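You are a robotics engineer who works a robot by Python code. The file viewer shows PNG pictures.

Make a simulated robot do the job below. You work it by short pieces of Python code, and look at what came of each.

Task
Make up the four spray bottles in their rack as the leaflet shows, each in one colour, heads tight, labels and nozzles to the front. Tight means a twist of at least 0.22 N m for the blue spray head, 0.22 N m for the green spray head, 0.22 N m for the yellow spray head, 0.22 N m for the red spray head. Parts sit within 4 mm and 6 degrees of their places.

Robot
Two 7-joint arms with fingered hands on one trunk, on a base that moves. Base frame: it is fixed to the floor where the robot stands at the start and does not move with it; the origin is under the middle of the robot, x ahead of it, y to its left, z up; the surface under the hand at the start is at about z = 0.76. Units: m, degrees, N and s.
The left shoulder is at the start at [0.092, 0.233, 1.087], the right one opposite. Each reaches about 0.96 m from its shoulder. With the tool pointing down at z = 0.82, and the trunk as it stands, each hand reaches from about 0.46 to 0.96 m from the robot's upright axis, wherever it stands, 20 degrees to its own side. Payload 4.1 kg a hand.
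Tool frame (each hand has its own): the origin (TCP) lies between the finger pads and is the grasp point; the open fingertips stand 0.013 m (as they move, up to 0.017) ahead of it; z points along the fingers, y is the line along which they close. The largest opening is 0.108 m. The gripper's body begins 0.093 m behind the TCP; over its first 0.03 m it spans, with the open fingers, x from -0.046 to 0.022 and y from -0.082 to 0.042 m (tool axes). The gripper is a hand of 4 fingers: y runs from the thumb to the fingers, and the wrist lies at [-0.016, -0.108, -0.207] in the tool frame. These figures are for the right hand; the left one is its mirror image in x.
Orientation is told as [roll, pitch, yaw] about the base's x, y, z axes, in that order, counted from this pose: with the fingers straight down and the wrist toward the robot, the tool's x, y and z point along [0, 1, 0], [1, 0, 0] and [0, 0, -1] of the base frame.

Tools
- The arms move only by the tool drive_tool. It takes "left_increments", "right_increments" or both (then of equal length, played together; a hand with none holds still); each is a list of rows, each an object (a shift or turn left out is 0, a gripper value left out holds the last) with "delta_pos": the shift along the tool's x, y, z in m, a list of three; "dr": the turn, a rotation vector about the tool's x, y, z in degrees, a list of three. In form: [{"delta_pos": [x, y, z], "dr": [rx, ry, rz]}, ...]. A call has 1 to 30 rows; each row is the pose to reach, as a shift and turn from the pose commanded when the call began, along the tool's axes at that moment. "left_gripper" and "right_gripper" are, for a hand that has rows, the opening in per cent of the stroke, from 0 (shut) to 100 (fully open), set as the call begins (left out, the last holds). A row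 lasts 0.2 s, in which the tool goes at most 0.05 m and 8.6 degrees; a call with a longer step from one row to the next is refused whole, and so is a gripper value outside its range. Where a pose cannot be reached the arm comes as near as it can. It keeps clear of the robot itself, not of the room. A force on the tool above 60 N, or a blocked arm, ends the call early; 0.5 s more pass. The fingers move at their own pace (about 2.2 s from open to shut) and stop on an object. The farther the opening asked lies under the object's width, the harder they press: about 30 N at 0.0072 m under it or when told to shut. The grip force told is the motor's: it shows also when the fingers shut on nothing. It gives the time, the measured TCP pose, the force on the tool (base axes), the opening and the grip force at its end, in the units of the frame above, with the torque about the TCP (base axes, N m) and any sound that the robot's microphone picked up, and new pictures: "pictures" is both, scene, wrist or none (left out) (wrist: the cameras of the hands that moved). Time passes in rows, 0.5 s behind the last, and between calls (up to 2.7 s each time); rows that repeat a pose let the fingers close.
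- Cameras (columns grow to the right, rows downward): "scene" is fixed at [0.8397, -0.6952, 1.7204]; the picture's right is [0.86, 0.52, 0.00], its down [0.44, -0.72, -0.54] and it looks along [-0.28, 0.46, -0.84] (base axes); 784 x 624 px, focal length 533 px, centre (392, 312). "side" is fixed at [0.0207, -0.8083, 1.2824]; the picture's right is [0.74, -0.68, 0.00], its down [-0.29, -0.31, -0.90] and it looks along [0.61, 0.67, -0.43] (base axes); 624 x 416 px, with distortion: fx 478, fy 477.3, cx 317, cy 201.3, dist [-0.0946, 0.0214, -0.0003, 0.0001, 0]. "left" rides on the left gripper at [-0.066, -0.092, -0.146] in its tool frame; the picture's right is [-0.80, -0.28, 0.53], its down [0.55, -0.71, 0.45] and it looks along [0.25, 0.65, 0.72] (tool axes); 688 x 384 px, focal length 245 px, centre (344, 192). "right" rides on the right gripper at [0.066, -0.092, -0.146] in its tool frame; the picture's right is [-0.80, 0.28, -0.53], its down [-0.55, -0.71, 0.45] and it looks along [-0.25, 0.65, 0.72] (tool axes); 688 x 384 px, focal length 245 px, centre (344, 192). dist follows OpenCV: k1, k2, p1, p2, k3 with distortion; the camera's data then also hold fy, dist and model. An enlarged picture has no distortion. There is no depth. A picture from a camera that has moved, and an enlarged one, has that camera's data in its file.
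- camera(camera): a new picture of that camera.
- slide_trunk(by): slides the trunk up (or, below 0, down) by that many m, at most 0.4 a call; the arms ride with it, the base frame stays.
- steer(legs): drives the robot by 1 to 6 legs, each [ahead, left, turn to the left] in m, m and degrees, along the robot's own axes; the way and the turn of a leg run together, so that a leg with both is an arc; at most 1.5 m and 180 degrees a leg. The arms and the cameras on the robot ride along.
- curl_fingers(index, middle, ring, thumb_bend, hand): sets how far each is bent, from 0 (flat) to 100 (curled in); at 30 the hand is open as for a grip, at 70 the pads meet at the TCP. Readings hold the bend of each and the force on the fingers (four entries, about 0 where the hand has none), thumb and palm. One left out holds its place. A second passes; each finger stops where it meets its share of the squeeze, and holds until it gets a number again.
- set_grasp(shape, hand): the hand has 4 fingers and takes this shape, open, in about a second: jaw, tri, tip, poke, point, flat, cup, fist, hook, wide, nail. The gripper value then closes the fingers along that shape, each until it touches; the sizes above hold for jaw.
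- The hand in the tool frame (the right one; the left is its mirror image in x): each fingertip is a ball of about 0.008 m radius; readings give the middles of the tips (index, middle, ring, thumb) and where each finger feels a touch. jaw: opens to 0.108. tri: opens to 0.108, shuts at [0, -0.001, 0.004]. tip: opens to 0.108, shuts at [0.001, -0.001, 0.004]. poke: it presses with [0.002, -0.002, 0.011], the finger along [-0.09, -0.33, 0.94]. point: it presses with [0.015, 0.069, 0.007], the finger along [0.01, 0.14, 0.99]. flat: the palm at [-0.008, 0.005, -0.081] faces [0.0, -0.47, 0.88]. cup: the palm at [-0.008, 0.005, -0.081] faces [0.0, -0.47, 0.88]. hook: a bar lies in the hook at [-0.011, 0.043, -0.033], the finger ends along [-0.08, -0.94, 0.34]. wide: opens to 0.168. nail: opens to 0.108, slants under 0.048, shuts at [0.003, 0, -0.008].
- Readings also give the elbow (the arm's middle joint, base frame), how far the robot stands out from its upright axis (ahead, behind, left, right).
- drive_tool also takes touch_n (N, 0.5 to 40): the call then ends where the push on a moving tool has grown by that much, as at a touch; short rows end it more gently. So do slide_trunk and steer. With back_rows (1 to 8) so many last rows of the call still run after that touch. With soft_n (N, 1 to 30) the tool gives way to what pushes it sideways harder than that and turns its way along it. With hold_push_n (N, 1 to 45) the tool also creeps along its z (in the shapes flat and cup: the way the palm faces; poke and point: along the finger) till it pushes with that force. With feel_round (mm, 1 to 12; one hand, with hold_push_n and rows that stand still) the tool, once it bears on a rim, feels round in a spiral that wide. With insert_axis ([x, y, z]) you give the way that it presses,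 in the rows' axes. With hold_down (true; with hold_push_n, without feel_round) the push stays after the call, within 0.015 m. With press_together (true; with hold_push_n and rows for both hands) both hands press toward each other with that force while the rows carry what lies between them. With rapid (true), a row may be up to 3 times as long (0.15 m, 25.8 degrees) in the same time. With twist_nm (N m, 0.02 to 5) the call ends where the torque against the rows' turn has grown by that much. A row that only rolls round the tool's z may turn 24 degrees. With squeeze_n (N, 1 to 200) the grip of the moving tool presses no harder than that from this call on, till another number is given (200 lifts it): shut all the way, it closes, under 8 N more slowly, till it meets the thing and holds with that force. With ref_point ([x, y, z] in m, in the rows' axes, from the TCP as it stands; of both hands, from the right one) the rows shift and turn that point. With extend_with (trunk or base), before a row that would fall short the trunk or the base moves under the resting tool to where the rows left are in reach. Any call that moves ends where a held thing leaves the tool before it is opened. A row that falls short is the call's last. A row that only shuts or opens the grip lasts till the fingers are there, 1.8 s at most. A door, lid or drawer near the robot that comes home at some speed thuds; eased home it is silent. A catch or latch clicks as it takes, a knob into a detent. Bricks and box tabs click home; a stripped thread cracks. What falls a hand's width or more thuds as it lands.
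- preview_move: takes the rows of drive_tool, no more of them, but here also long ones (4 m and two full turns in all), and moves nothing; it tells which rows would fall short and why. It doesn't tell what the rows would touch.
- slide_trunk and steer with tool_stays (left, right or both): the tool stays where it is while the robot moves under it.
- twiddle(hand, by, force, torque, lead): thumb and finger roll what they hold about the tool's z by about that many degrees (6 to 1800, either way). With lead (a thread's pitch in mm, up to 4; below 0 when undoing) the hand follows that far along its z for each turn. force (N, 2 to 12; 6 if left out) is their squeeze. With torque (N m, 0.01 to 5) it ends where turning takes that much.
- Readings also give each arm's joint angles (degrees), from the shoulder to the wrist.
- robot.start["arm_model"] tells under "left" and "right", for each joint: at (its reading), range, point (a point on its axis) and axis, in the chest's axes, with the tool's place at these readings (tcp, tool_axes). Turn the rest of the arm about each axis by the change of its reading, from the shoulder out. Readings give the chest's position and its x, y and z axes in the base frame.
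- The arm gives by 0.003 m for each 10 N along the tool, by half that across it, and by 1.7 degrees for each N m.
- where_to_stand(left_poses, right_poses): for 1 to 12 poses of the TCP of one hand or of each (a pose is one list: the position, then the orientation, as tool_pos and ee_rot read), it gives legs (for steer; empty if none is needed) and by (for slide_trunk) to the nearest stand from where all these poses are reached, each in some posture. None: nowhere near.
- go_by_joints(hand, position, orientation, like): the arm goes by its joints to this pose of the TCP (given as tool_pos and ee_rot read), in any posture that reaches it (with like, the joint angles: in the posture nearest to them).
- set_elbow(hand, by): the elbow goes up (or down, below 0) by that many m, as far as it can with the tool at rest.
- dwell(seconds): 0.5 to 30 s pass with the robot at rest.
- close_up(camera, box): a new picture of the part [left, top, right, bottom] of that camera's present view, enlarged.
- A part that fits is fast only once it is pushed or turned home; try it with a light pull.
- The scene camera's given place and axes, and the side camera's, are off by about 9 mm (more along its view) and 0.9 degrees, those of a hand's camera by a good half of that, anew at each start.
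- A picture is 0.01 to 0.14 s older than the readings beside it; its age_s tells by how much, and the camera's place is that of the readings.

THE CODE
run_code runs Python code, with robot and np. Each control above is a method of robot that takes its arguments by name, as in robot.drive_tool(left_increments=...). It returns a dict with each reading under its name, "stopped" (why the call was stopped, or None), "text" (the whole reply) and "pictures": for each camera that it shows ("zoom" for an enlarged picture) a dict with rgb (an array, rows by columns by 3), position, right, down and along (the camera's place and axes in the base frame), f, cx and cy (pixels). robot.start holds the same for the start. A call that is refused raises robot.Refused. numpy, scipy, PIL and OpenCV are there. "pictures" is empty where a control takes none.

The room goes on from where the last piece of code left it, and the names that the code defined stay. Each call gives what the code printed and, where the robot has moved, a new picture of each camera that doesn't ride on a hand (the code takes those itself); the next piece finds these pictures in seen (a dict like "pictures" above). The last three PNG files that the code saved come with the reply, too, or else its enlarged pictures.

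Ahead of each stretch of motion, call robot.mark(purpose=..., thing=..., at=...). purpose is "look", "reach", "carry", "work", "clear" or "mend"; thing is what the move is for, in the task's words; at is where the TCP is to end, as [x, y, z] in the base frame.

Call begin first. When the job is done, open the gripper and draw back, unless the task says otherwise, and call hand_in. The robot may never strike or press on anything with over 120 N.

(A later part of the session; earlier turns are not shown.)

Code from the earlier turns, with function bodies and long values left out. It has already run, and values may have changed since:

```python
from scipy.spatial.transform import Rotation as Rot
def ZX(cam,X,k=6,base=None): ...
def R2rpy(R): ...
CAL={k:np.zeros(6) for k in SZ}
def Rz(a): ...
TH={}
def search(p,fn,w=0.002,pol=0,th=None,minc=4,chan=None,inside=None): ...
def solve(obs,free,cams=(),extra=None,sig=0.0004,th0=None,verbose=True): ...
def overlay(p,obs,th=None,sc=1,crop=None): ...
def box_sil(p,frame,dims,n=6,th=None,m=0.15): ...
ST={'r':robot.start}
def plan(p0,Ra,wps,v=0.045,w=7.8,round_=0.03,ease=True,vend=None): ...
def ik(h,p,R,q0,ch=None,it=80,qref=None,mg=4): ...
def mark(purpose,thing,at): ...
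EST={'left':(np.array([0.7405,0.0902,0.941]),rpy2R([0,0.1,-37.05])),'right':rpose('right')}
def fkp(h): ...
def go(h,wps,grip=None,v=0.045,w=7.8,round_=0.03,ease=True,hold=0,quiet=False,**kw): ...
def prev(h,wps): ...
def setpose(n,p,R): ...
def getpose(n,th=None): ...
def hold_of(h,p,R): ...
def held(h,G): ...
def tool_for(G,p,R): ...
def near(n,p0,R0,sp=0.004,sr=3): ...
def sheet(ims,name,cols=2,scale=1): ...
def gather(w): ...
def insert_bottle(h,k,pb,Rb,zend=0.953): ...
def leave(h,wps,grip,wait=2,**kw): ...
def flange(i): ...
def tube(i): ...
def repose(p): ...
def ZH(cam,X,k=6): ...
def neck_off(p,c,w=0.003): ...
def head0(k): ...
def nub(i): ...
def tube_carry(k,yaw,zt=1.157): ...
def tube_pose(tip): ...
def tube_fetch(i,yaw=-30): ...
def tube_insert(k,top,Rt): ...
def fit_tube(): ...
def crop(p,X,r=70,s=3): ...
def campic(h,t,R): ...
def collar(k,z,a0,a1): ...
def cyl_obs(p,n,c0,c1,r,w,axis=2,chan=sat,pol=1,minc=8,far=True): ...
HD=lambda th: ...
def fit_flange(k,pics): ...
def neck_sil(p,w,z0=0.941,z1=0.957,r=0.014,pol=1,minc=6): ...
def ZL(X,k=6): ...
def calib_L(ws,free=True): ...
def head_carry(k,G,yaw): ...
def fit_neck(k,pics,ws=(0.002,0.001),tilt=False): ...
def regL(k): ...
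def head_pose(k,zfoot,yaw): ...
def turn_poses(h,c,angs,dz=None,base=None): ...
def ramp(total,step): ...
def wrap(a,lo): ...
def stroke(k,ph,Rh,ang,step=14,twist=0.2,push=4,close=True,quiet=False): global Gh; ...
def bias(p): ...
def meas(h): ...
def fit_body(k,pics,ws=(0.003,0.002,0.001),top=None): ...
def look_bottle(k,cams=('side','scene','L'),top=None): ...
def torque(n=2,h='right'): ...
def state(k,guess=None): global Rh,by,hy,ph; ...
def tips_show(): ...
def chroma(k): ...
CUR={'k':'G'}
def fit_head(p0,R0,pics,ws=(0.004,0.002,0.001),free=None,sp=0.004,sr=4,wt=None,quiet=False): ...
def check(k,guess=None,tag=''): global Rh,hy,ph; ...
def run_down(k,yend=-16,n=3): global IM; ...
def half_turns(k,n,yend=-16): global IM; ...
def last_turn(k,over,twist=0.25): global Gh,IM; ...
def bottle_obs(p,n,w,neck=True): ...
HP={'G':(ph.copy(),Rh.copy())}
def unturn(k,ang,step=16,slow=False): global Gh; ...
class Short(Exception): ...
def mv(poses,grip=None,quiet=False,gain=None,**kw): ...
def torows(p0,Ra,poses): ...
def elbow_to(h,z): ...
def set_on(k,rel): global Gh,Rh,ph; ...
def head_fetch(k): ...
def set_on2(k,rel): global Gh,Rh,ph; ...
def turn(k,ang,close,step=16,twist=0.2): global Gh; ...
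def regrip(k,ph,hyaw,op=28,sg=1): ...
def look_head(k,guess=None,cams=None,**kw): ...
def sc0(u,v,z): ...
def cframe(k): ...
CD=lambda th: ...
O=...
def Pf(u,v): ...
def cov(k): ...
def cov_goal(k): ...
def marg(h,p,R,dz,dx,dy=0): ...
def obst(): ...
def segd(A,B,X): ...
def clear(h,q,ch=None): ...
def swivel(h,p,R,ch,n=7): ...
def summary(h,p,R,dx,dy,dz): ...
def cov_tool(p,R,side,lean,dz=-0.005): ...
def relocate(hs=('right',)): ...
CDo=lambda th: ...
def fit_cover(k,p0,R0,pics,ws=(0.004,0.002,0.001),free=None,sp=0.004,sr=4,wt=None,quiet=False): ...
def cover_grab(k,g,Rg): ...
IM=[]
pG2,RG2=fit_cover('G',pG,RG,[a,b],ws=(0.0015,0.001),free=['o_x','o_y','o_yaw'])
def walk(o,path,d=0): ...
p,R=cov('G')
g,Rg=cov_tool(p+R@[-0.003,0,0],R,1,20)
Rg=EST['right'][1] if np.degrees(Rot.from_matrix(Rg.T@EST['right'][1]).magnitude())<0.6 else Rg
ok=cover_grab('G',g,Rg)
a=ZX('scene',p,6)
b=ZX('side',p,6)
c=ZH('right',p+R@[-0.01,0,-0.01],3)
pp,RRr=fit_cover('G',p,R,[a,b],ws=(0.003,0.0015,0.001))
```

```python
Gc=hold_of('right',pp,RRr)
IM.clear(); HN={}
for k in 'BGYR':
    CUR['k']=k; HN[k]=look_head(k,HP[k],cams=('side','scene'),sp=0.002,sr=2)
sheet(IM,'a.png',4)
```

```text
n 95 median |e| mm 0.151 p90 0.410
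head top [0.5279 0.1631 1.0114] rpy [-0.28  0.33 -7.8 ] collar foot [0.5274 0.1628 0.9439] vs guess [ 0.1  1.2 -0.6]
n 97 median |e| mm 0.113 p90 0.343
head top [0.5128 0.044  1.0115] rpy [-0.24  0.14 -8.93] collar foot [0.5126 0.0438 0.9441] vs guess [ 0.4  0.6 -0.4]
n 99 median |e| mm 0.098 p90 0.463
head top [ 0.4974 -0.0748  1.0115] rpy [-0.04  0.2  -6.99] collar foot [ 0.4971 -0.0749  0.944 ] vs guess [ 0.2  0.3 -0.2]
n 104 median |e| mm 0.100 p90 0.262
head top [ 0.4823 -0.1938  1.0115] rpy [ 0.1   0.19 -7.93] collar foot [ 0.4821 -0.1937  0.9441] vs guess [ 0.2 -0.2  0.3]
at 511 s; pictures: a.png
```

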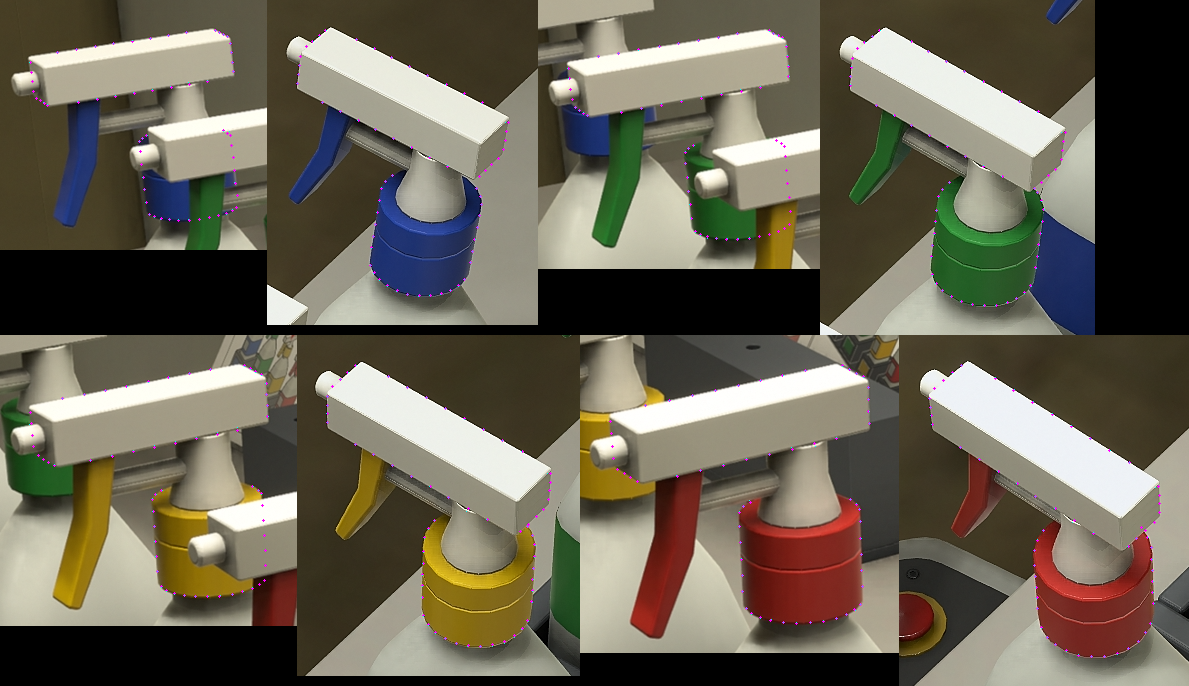

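```python
for k in HN: HP[k]=HN[k]; setpose('h'+k,*HN[k])
def head_obs(p,k,w):
    n='h'+k
    if w>0.0012: Op=cyl_obs(p,n,TH['co_lo'],TH['co_hi'],TH['co_r'],w,chan=chroma(k),minc=4)
    else: Op=cyl_obs(p,n,TH['co_lo'],TH['co_hi'],TH['co_r'],w,chan=None,pol=0,minc=5)
    if k not in COVERED:
        fs,c=box_sil(p,lambda th:getpose(n,th),HD,4); Op+=[search(p,fn,w,1,inside=c,minc=10) for fn,_ in fs]
    else:
        fs,c=box_sil(p,lambda th:getpose('k'+k,th),CDo,4); Op+=[search(p,fn,w,1,chan=chroma(k),inside=c,minc=5) for fn,_ in fs]
    return Op
COVERED=set()
def regLH(ks,ws=(0.004,0.002,0.001),sp=0.002,sr=0.3):
    ps={k:ZL(HP[k][0]+[-.015,0,-.035],3.5 if k=='B' else 5) for k in ks}; c0=CAL['L'].copy()
    for w in ws:
        O=[o for k in ks for o in head_obs(ps[k],k,w) if len(o['idx'])]
        solve(O,[],['L'],lambda th,cal:list((cal['L'][:3]-c0[:3])/sp)+list((cal['L'][3:]-c0[3:])/np.radians(sr)),verbose=w==ws[-1])
    print('L moved',((CAL['L']-c0)[:3]*1000).round(2),np.degrees((CAL['L']-c0)[3:]).round(2)); IM.extend([overlay(q,O,crop=30) for q in ps.values()])
IM.clear(); print(EST['left'][0],R2rpy(EST['left'][1]))
regLH('BGYR'); sheet(IM,'a.png',4,1.5)
pg,Rgo=cov_goal('G'); T,RT=tool_for(Gc,pg+[0,0,0.026],Rgo); print(T,R2rpy(RT))
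t,Rt=EST['right']
Rm=Rot.from_matrix(np.array([Rt,RT])).mean().as_matrix()
def between(Ra,Rb,f): return Ra@Rot.from_rotvec(f*Rot.from_matrix(Ra.T@Rb).as_rotvec()).as_matrix()
wps=[(t+[0,0,0.06],Rt),(np.array([0.76,-0.30,1.03]),between(Rt,RT,0.45)),(np.array([0.60,-0.03,1.085]),between(Rt,RT,0.9)),(T+[0,0,0.04],RT),(T,RT)]
ps=plan(t,Rt,wps); print(len(ps)); print(robot.preview_move(right_increments=torows(t,Rt,ps))['text'][:600])
q=np.array(ST['r']['right_joint angles'],float)
for p_,R_ in ps:
    q,e,el=ik('right',p_,R_,q,it=25,qref=q); print(p_.round(3),q.round(0),round(e,4),el.round(2),round(clear('right',q),3))
```

```text
[0.7001 0.2597 1.0599] [   0.0677  -15.0143 -104.9624]
n 167 median |e| mm 0.146 p90 0.461
L moved [ 3.43  0.81 -0.37] [ 0.11 -0.27 -0.09]
[0.501  0.0456 1.0357] [19.653  -4.7564 81.2066]
22
every row is in reach
right fingertips at the last pose, as now bent (base frame): [[0.494, 0.067, 1.035], [0.512, 0.064, 1.029], [0.545, 0.026, 1.086], [0.498, 0.028, 1.03]]
[ 0.865 -0.507  0.798] [ 23.  34. -25.  54.  15. -34.  73.] 0.0 [ 0.41 -0.43  1.09] 0.163
[ 0.862 -0.502  0.834] [ 21.  38. -24.  64.  17. -40.  73.] 0.0 [ 0.4  -0.45  1.1 ] 0.187
[ 0.851 -0.48   0.863] [ 18.  42. -25.  74.  22. -43.  70.] 0.0 [ 0.38 -0.47  1.11] 0.214
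[ 0.838 -0.453  0.888] [ 16.  46. -27.  83.  26. -44.  66.] 0.0 [ 0.36 -0.5   1.12] 0.236
[ 0.824 -0.426  0.913] [ 15.  50. -28.  91.  31. -44.  62.] 0.0 [ 0.35 -0.51  1.14] 0.244
[ 0.81  -0.398  0.939] [ 15.  54. -30.  97.  37. -44.  58.] 0.0 [ 0.35 -0.53  1.16] 0.25
[ 0.796 -0.371  0.964] [ 16.  57. -31. 103.  42. -44.  54.] 0.0 [ 0.35 -0.55  1.18] 0.25
[ 0.782 -0.344  0.989] [ 17.  61. -33. 108.  48. -44.  49.] 0.0 [ 0.35 -0.56  1.2 ] 0.244
[ 0.768 -0.316  1.015] [ 19.  64. -34. 113.  54. -45.  44.] 0.0 [ 0.36 -0.57  1.22] 0.241
[ 0.751 -0.285  1.032] [ 21.  65. -35. 117.  59. -45.  39.] 0.0 [ 0.36 -0.57  1.23] 0.232
[ 0.731 -0.25   1.04 ] [ 23.  65. -37. 120.  62. -46.  35.] 0.0 [ 0.37 -0.57  1.23] 0.215
[ 0.709 -0.215  1.047] [ 25.  64. -39. 123.  65. -47.  31.] 0.0 [ 0.38 -0.56  1.23] 0.2
[ 0.688 -0.179  1.055] [ 28.  63. -41. 126.  68. -49.  27.] 0.0 [ 0.4  -0.56  1.23] 0.188
[ 0.667 -0.143  1.062] [ 31.  61. -43. 129.  70. -51.  24.] 0.0 [ 0.41 -0.54  1.23] 0.179
[ 0.646 -0.108  1.069] [ 34.  58. -46. 130.  72. -53.  21.] 0.0 [ 0.43 -0.53  1.22] 0.174
[ 0.625 -0.072  1.076] [ 38.  54. -48. 132.  74. -56.  19.] 0.0 [ 0.46 -0.51  1.22] 0.175
[ 0.602 -0.038  1.082] [ 41.  50. -51. 132.  75. -58.  17.] 0.0 [ 0.48 -0.49  1.21] 0.177
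[ 0.572 -0.009  1.082] [ 42.  47. -54. 135.  73. -60.  17.] 0.0 [ 0.49 -0.47  1.2 ] 0.161
[0.538 0.018 1.079] [ 43.  43. -57. 137.  70. -61.  19.] 0.0 [ 0.5  -0.45  1.19] 0.147
[0.509 0.04  1.07 ] [ 42.  39. -60. 138.  67. -63.  20.] 0.0 [ 0.5  -0.42  1.17] 0.132
[0.501 0.046 1.05 ] [ 41.  38. -62. 137.  64. -62.  18.] 0.0 [ 0.5  -0.42  1.16] 0.113
[0.501 0.046 1.036] [ 40.  37. -63. 135.  63. -61.  17.] 0.0 [ 0.49 -0.42  1.15] 0.099
at 511 s; pictures: scene, side, a.png
```

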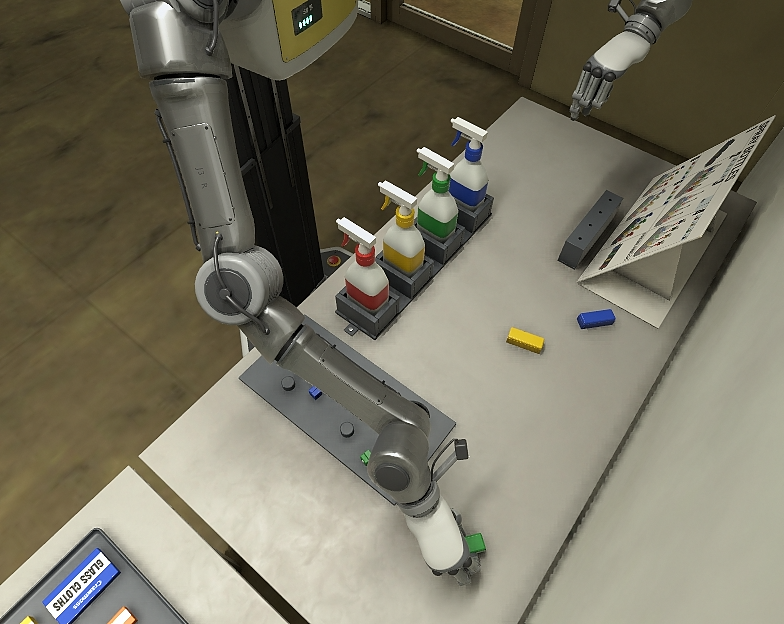

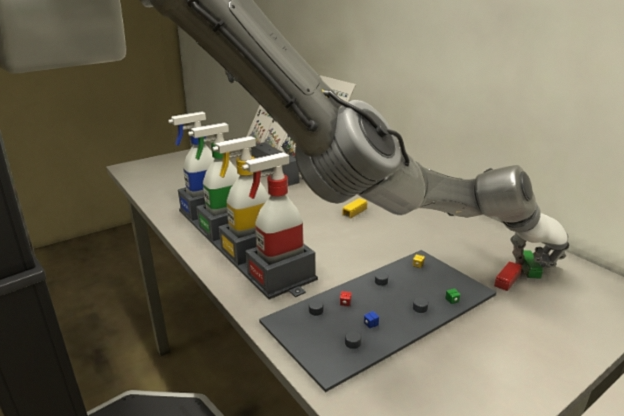

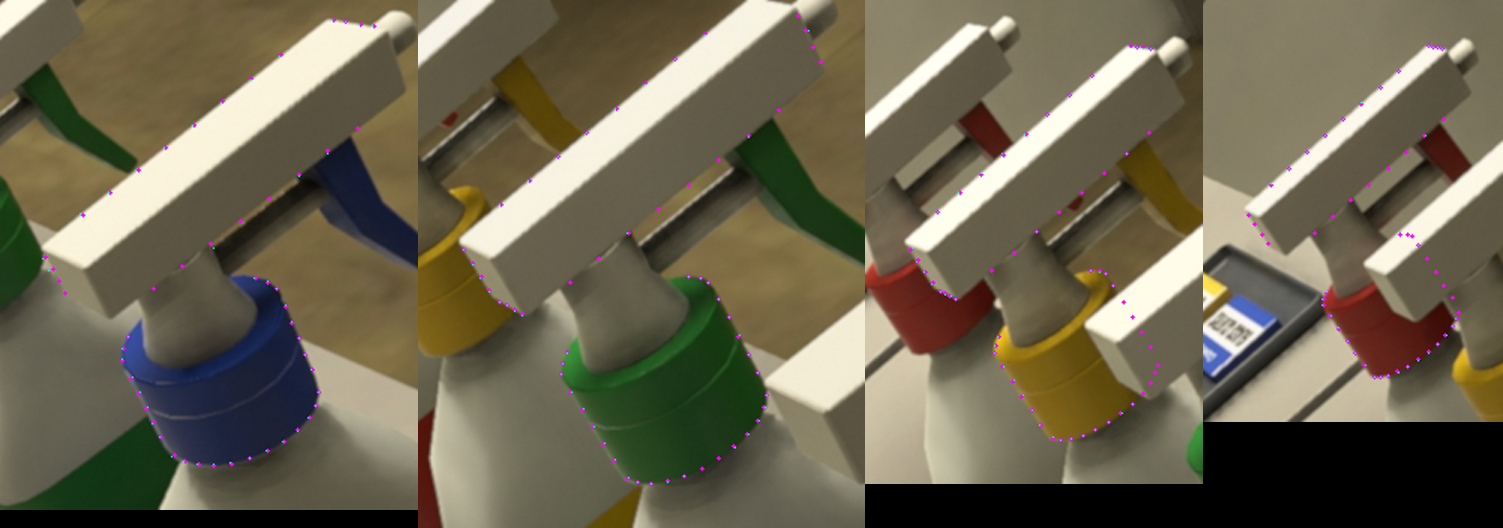

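```python
def look_cover(k,guess=None,cams=('side','scene','L'),**kw):
    g=guess or held('right',Gc); c=g[0]+[0,0,-0.015]
    pics=[ZL(c,3.2 if k=='B' else 4.5 if k=='G' else 6) if cam=='L' else ZH('right',c,3) if cam=='right' else ZX(cam,c) for cam in cams]
    ST['pics']=pics
    return fit_cover(k,*g,pics,**kw)
def in_head(k,p,R):
    hp,hR=HP[k]; hR=Rz(Rot.from_matrix(hR).as_euler('xyz',degrees=True)[2])
    d=hR.T@(p-hp)-[-0.0104,0,0.004]; e=Rot.from_matrix(hR.T@R).as_euler('xyz',degrees=True); low=hR.T@(p+R@[0,0,-0.022]-hp)-[-0.0104,0,0]
    print('cover vs goal mm',(d*1000).round(2),'rpy',e.round(2),'foot',(low*1000).round(2)); return d,e
mark('carry','green cover',tool_for(Gc,pg,Rgo)[0])
r=mv({'right':ps})
tips_show(); IM.clear()
pc,Rc_=look_cover('G'); in_head('G',pc,Rc_)
sheet(ST['pics']+IM,'a.png',3,0.8)
```

```text
right pos [0.5002 0.0463 1.0357] rot [19.5, -4.7, 81.1] F [-0.5, 0.6, -0.1] T [-0.01, -0.03, -0.01] w 0.022 gf 20.1 ff [7.4, 11.0, 0.0, 0.0, 18.4, 0.1]
t 516.7 stopped: None ["right joints allow a turn about the tool's z of: [120.0, -210.0]"]
  est [0.5003 0.0451 1.0353] [19.61 -4.75 81.19] meas-tgt [-1.6 -1.2 -0.9] fk-est [-3.2  1.9  1.2] q [40.8, 38.1, -65.0, 136.1, 62.1, -59.9, 17.9]
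  tips [[0.0092, 0.018, 0.0043], [-0.0092, 0.0182, 0.004], [-0.0017, -0.0186, 0.003]] ff [7.4, 11.0, 0.0, 0.0, 18.4, 0.1] T [-0.01, -0.03, -0.01] F [-0.5, 0.6, -0.1]
n 61 median |e| mm 0.229 p90 0.503
cover [0.5021 0.0437 1.0403] rpy [ 5.74  0.33 -8.86] vs guess [ 0.3 -1.4 -0.9]
cover vs goal mm [-0.08 -2.03 24.73] rpy [5.74 0.33 0.07] foot [-0.21  0.18  6.84]
at 517 s; pictures: scene, side, a.png
```

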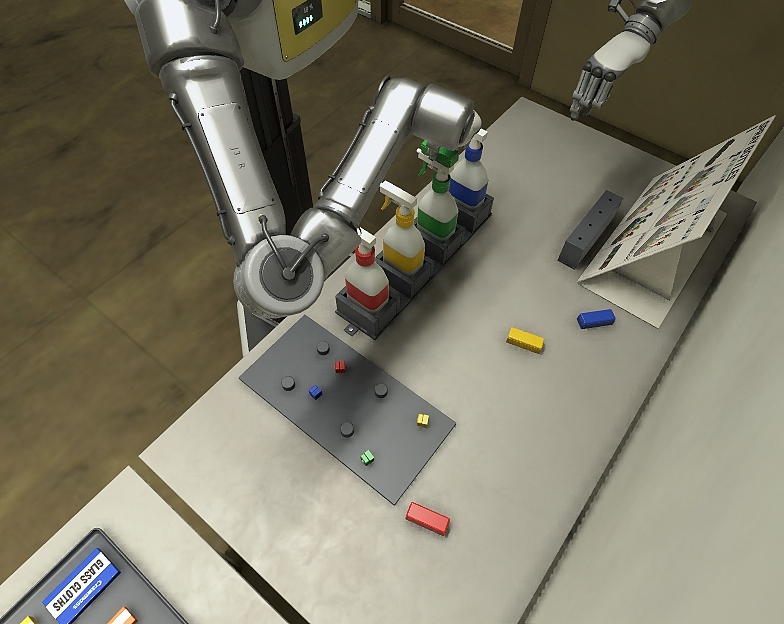

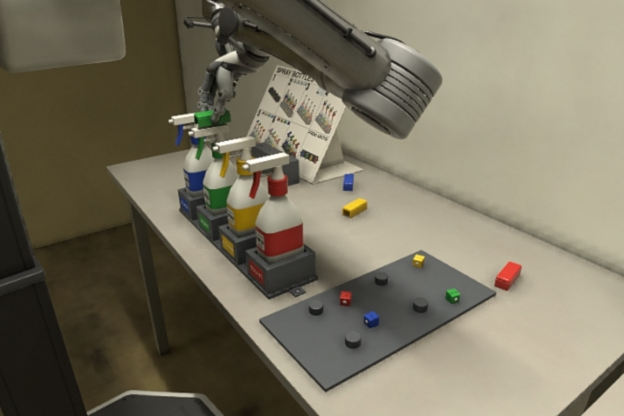

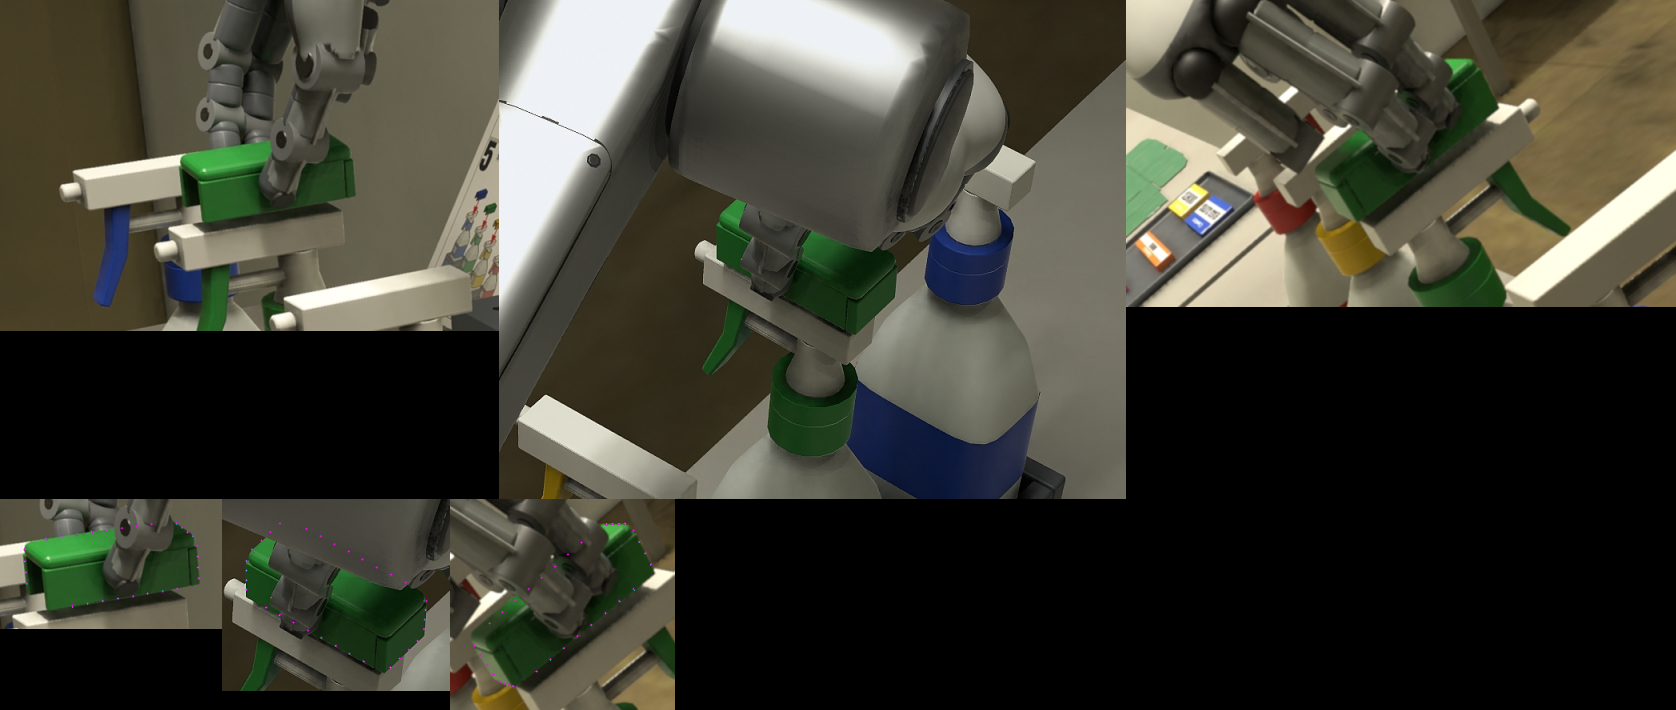

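```python
Gc=hold_of('right',pc,Rc_)
T,RT=tool_for(Gc,pg+Rgo@[0.0003,0,0.021],Rgo)
r=go('right',[(T,RT)],w=3,v=0.01,gain=0)
IM.clear(); pc,Rc_=look_cover('G',ws=(0.002,0.001)); in_head('G',pc,Rc_); tips_show()
sheet(ST['pics']+IM,'a.png',3,0.8)
```

```text
right pos [0.5015 0.0463 1.0303] rot [19.0, 1.2, 81.1] F [-0.5, 0.3, 0.8] T [0.01, -0.01, -0.04] w 0.0219 gf 20.1 ff [7.4, 11.2, 0.1, 0.0, 18.7, 0.0]
t 518.0 stopped: None ["right joints allow a turn about the tool's z of: [120.0, -210.0]"]
  est [0.5009 0.0465 1.0315] [19.28  1.   81.14] meas-tgt [-0.4 -1.2 -1. ] fk-est [-2.1  0.8  0.7] q [44.1, 36.0, -66.7, 135.0, 62.0, -65.1, 22.1]
n 70 median |e| mm 0.203 p90 0.589
cover [0.5032 0.0443 1.036 ] rpy [ 1.51 -0.61 -9.2 ] vs guess [ 0.4 -1.3 -0.6]
cover vs goal mm [ 0.93 -1.25 20.45] rpy [ 1.51 -0.61 -0.27] foot [ 1.17 -0.68  2.45]
  tips [[0.0092, 0.018, 0.0043], [-0.0092, 0.0182, 0.004], [-0.0017, -0.0186, 0.003]] ff [7.4, 11.2, 0.1, 0.0, 18.7, 0.0] T [0.01, -0.01, -0.04] F [-0.5, 0.3, 0.8]
at 518 s; pictures: scene, side, a.png
```

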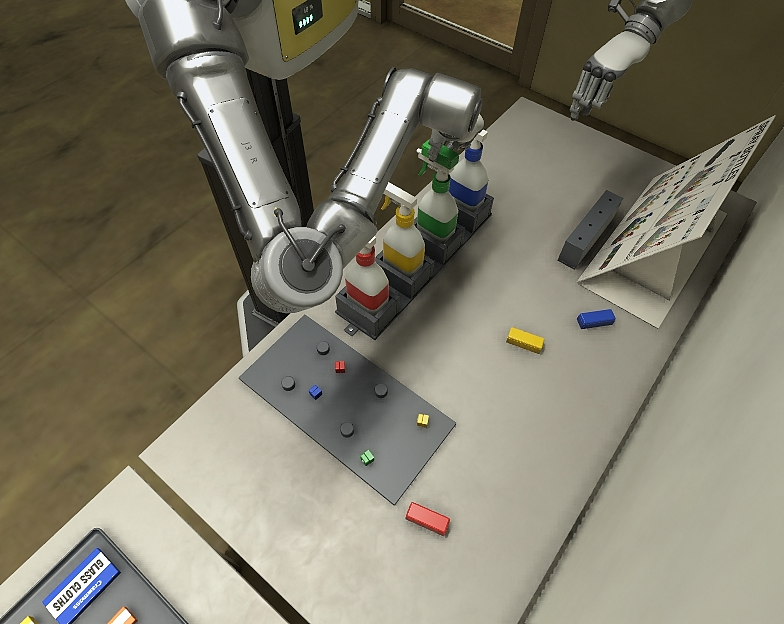

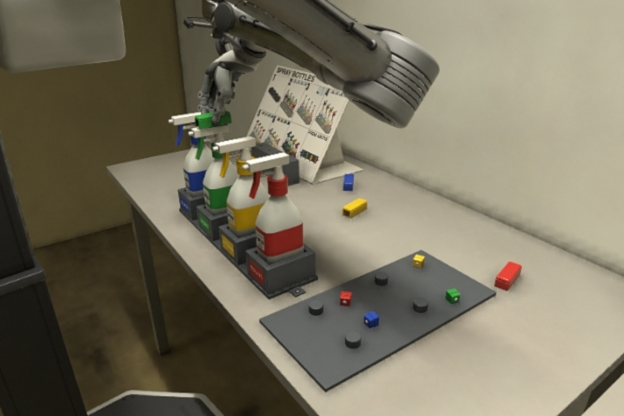

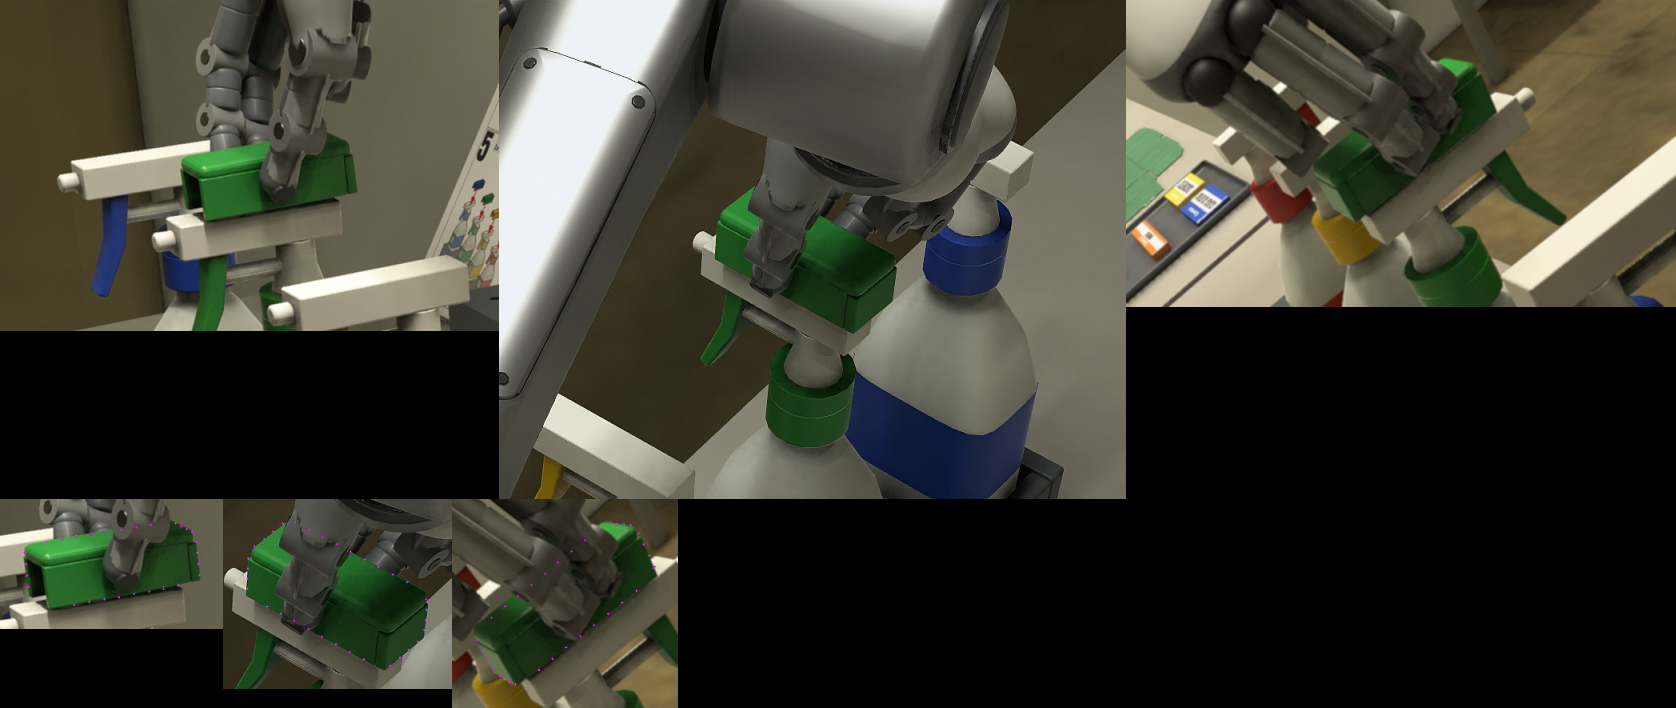

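```python
def F_(): r=ST['r']; return np.array(r['right_wrist_force'])
t,Rt=EST['right']; cor=Rgo@[-0.0007,0.0008,0]
mark('work','green cover',t+cor-[0,0,0.0205])
ps=[(t+cor-[0,0,z],Rt) for z in [0.001,0.003,0.006,0.009,0.012,0.015,0.017,0.019,0.0205,0.022]]
r=mv({'right':ps},touch_n=4); print(r['text'].split('\n')[0]); tips_show()
IM.clear(); pc,Rc_=look_cover('G',guess=held('right',hold_of('right',pc,Rc_)) if False else (pc+EST['right'][0]-t,Rc_),ws=(0.003,0.0015,0.001)); in_head('G',pc,Rc_)
sheet(ST['pics']+IM,'a.png',3,0.8)
```

```text
right pos [0.5003 0.0479 1.012 ] rot [19.1, 1.1, 81.1] F [-0.3, 0.6, 0.9] T [0.08, 0.05, 0.0] w 0.0214 gf 20.6 ff [7.5, 11.2, 0.1, 0.0, 18.5, 0.0]
t 520.5 stopped: stopped in row 10 (right hand): the force on the tool changed by as much as was asked; the commanded pose now lies on the row's line, as far along as the tool got ["right joints allow a turn about the tool's z of: [120.0, -210.0]", 'heard: snap', "stopped in row 10 (right hand): the force on the tool changed by as much as was asked; the commanded pose now lies on the row's line, as far along as the tool got"]
  est [0.5    0.0477 1.0129] [19.09  1.02 81.15] meas-tgt [-1.  -0.8  3.1] fk-est [-1.8  1.2  0.9] q [42.5, 35.5, -68.0, 133.3, 60.4, -63.9, 20.4]
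SOUND ['heard: snap']
t: 520.5
  tips [[0.0092, 0.018, 0.0043], [-0.0092, 0.0182, 0.004], [-0.0017, -0.0186, 0.003]] ff [7.5, 11.2, 0.1, 0.0, 18.5, 0.0] T [0.08, 0.05, 0.0] F [-0.3, 0.6, 0.9]
n 70 median |e| mm 0.155 p90 0.635
cover [0.5029 0.0456 1.0183] rpy [ 1.75  0.1  -9.86] vs guess [0.7 0.3 0.8]
cover vs goal mm [0.43 0.07 2.73] rpy [ 1.75  0.1  -0.93] foot [  0.41   0.74 -15.26]
at 520 s; pictures: scene, side, a.png
```

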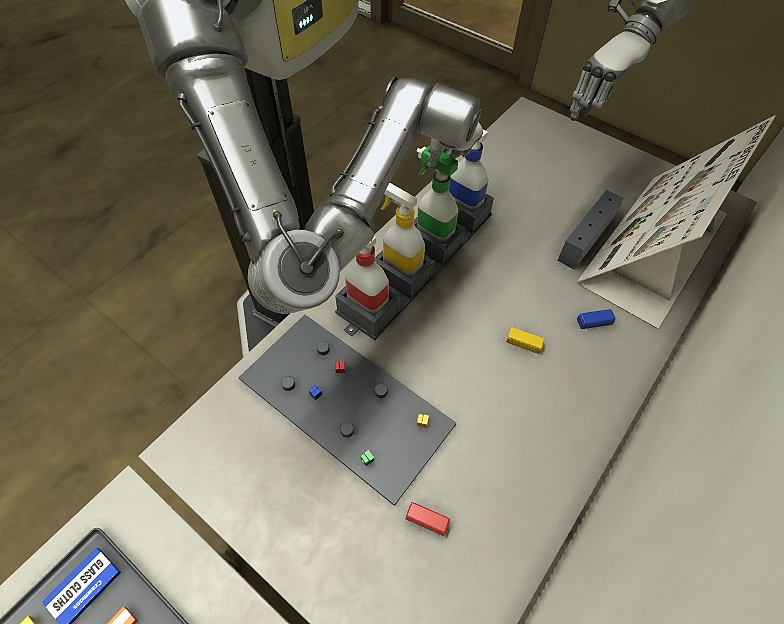

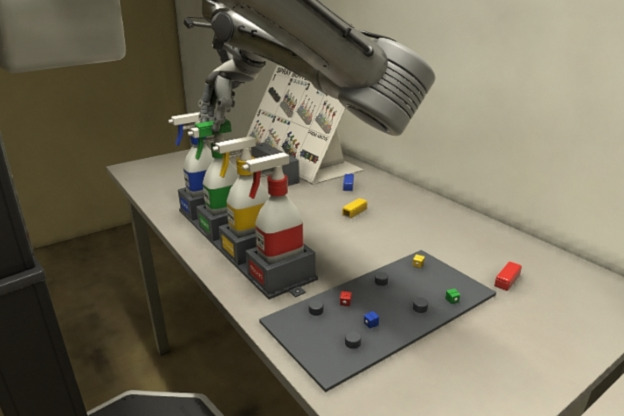

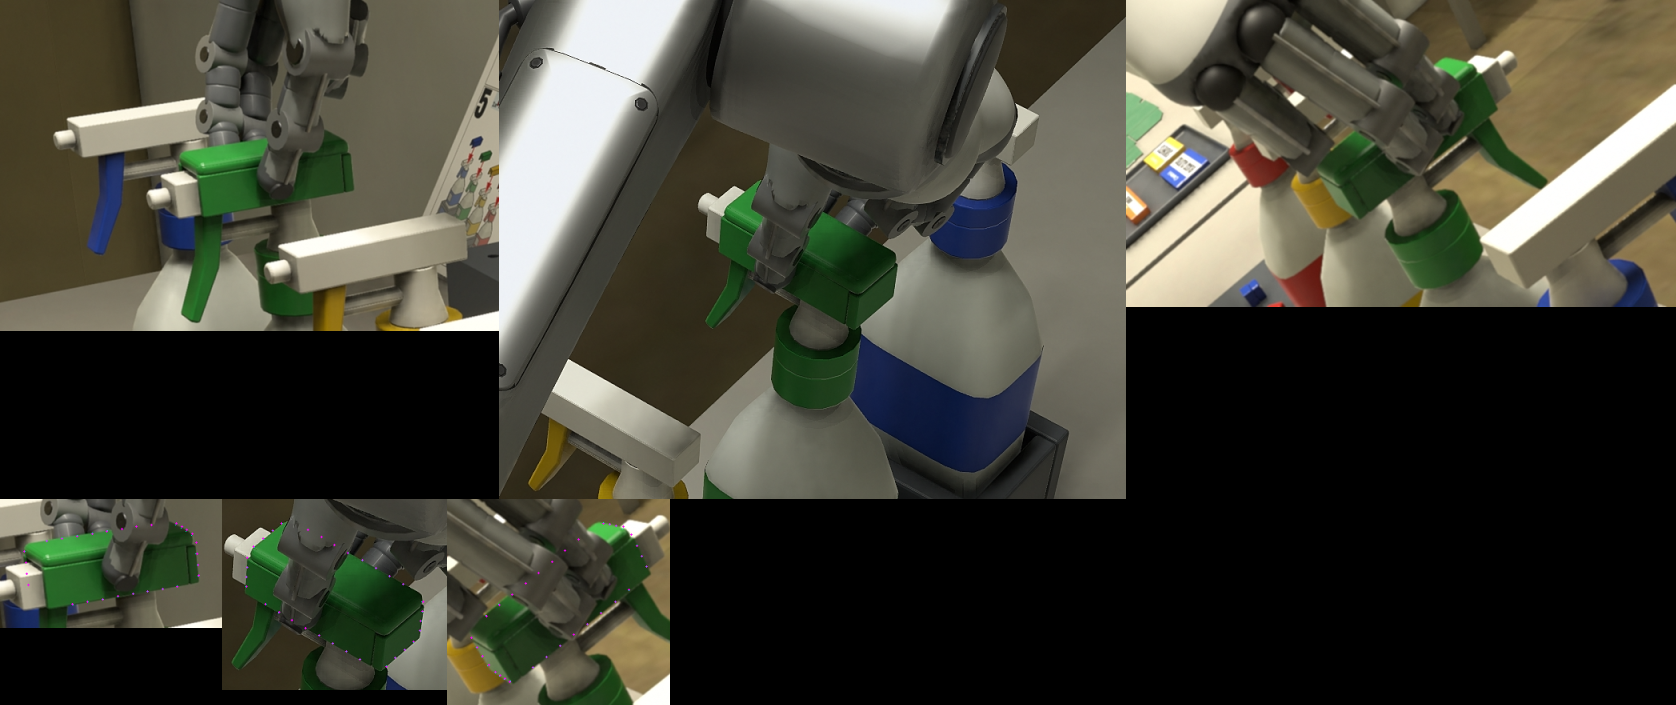

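```python
def press(axis,N,n=5,**kw):
    t,Rt=EST['right']; f0=fkp('right')
    r=mv({'right':[(t,Rt)]*n},hold_push_n=N,insert_axis=[float(x) for x in Rt.T@np.array(axis,float)],**kw)
    print([l for l in r['text'].split('\n') if not l.startswith(('left','right_','chest','stands','robot','trunk'))]); print('fk moved',((fkp('right')-f0)*1000).round(1)); tips_show(); return r
t0=EST['right'][0].copy()
r=press([0,0,-1],14,6)
IM.clear(); pc2,Rc2=look_cover('G',guess=(pc+[0,0,-0.001],Rc_),ws=(0.003,0.0015,0.001)); in_head('G',pc2,Rc2)
sheet(ST['pics']+IM,'a.png',3,0.8)
```

```text
right pos [0.5001 0.0485 1.0116] rot [19.0, 0.9, 81.2] F [-0.4, -1.0, 14.0] T [-0.01, 0.05, -0.01] w 0.0218 gf 19.6 ff [7.9, 11.4, 0.0, 0.0, 20.2, 0.0]
t 522.2 stopped: None ["right joints allow a turn about the tool's z of: [130.0, -210.0]"]
  est [0.4996 0.0475 1.0129] [19.02  0.89 81.16] meas-tgt [-0.8 -1.3 -1.1] fk-est [-1.7  1.7  1.3] q [42.4, 35.4, -68.1, 133.1, 60.3, -63.6, 20.1]
['t: 522.2', "right joints allow a turn about the tool's z of: [130.0, -210.0]"]
fk moved [-0.2  0.4  0.4]
  tips [[0.0088, 0.0169, 0.004], [-0.0088, 0.0168, 0.003], [-0.0006, -0.0195, 0.0025]] ff [7.9, 11.4, 0.0, 0.0, 20.2, 0.0] T [-0.01, 0.05, -0.01] F [-0.4, -1.0, 14.0]
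n 68 median |e| mm 0.186 p90 0.660
cover [0.503  0.0452 1.0179] rpy [ 1.7   0.25 -9.58] vs guess [ 0.1 -0.5  0.7]
cover vs goal mm [ 0.58 -0.4   2.41] rpy [ 1.7   0.25 -0.64] foot [  0.49   0.26 -15.58]
at 522 s; pictures: scene, side, a.png
```

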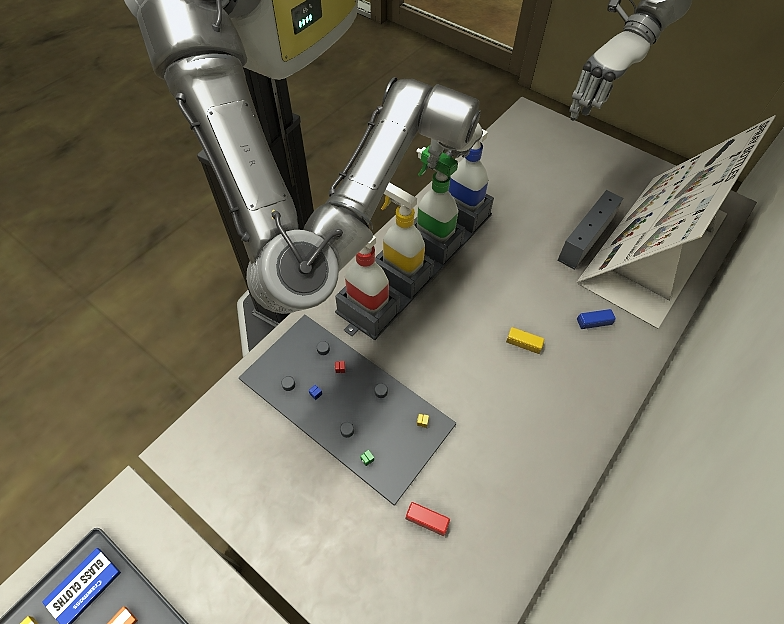

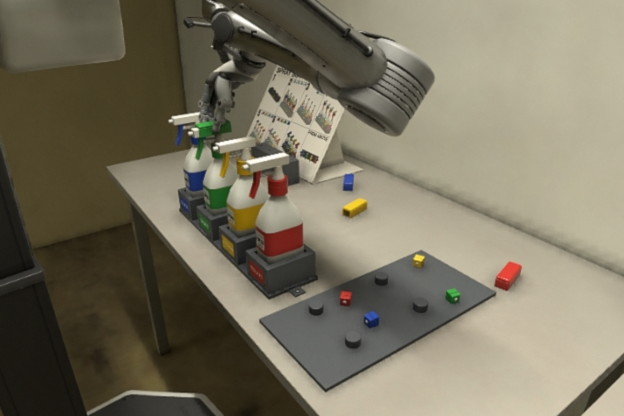

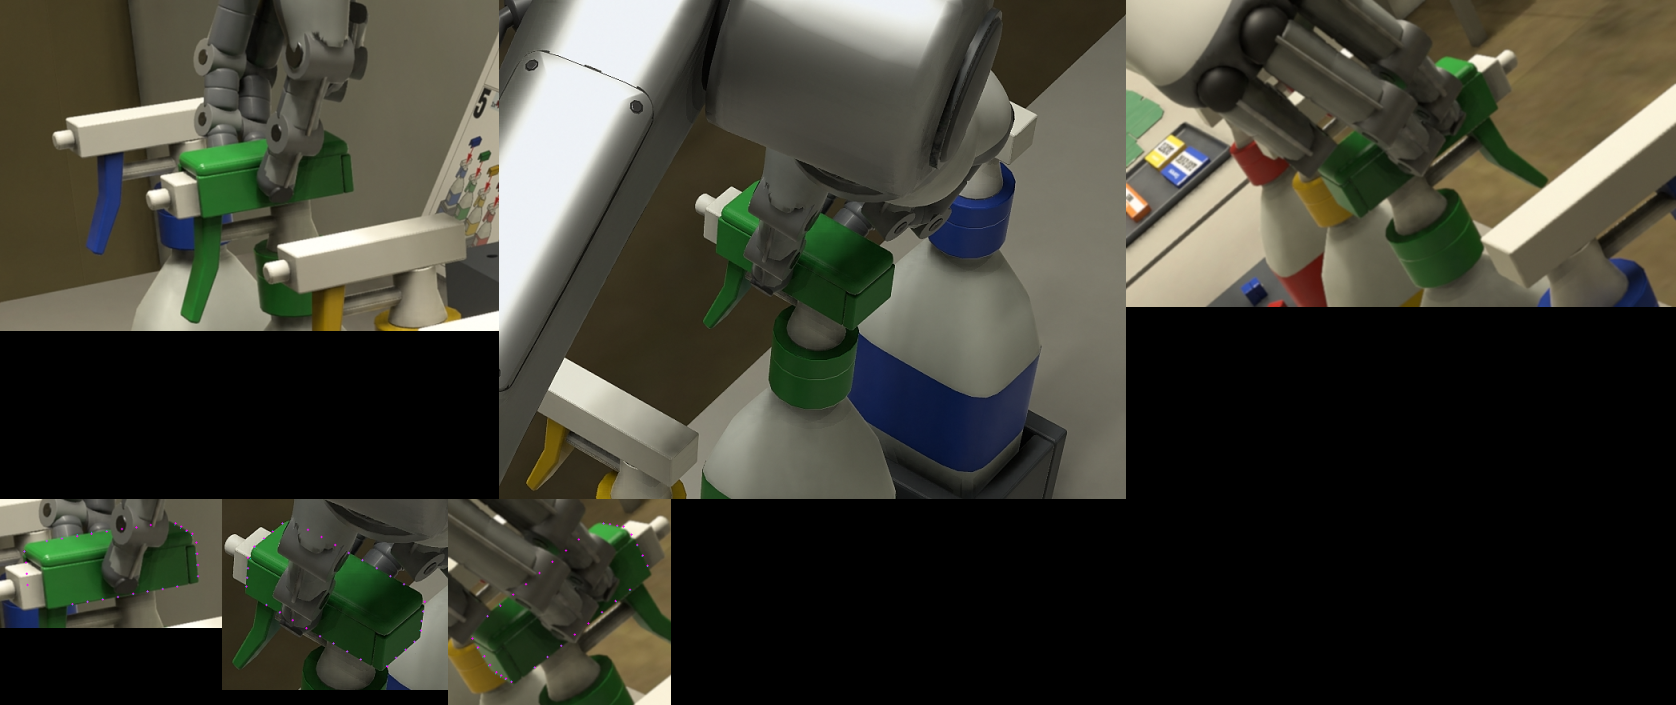

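```python
def collar(k,guess,cams=('scene','L','side')):
    """height of the collar alone"""
    setpose('o',*guess); c=guess[0]+[-.01,0,-.03]
    pics=[ZL(c,3.2 if k=='B' else 4.5 if k=='G' else 6) if cam=='L' else ZX(cam,c) for cam in cams]
    for w in(0.004,0.002,0.001):
        O=[o for p in pics for o in cyl_obs(p,'o',TH['co_lo'],TH['co_hi'],TH['co_r'],w,chan=chroma(k),minc=4) if len(o['idx'])]
        solve(O,['o_x','o_y','o_z'],extra=near('o',*guess,0.005,3),verbose=False)
    IM.extend([overlay(q,O,crop=30) for q in pics]); p=getpose('o')[0]; print('collar vs rest mm',((p-HP[k][0])*1000).round(2)); return p
CUR['k']='G'; IM.clear(); collar('G',HP['G'],('scene','L'))
t,Rt=EST['right']; f0=fkp('right')
r=mv({'right':[(t+[0,0,z],Rt) for z in(0.003,0.0055,0.007)]},gain=0); tips_show(); print('fk',((fkp('right')-f0)*1000).round(1))
collar('G',(HP['G'][0]+[0,0,0.002],HP['G'][1]),('scene','L'))
pc3,Rc3=look_cover('G',guess=(pc2+[0,0,0.003],Rc2),ws=(0.004,0.0015,0.001)); in_head('G',pc3,Rc3)
sheet(ST['pics']+IM,'a.png',3,0.8)
```

```text
collar vs rest mm [-0.15  0.09  0.12]
right pos [0.4997 0.0476 1.0125] rot [19.2, 1.0, 81.1] F [-1.6, -0.4, -0.2] T [0.04, 0.0, 0.03] w 0.0216 gf 20.2 ff [7.3, 10.8, 0.1, 0.1, 17.7, 0.0]
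t 523.3 stopped: None ["right joints allow a turn about the tool's z of: [120.0, -210.0]"]
  est [0.499  0.0468 1.0132] [19.09  1.   81.12] meas-tgt [-0.3 -1.7 -7.4] fk-est [-1.8  2.1  1.7] q [42.5, 35.5, -68.1, 133.5, 60.3, -63.9, 20.5]
  tips [[0.0088, 0.0169, 0.004], [-0.0088, 0.0168, 0.003], [-0.0006, -0.0195, 0.0025]] ff [7.3, 10.8, 0.1, 0.1, 17.7, 0.0] T [0.04, 0.0, 0.03] F [-1.6, -0.4, -0.2]
fk [-0.8 -0.3  0.7]
collar vs rest mm [-0.79 -0.26  0.35]
n 69 median |e| mm 0.151 p90 0.546
cover [0.5022 0.0447 1.0182] rpy [ 1.21  0.03 -9.35] vs guess [-0.8 -0.4 -2.7]
cover vs goal mm [-0.14 -0.93  2.68] rpy [ 1.21  0.03 -0.42] foot [ -0.15  -0.47 -15.31]
at 523 s; pictures: scene, side, a.png
```

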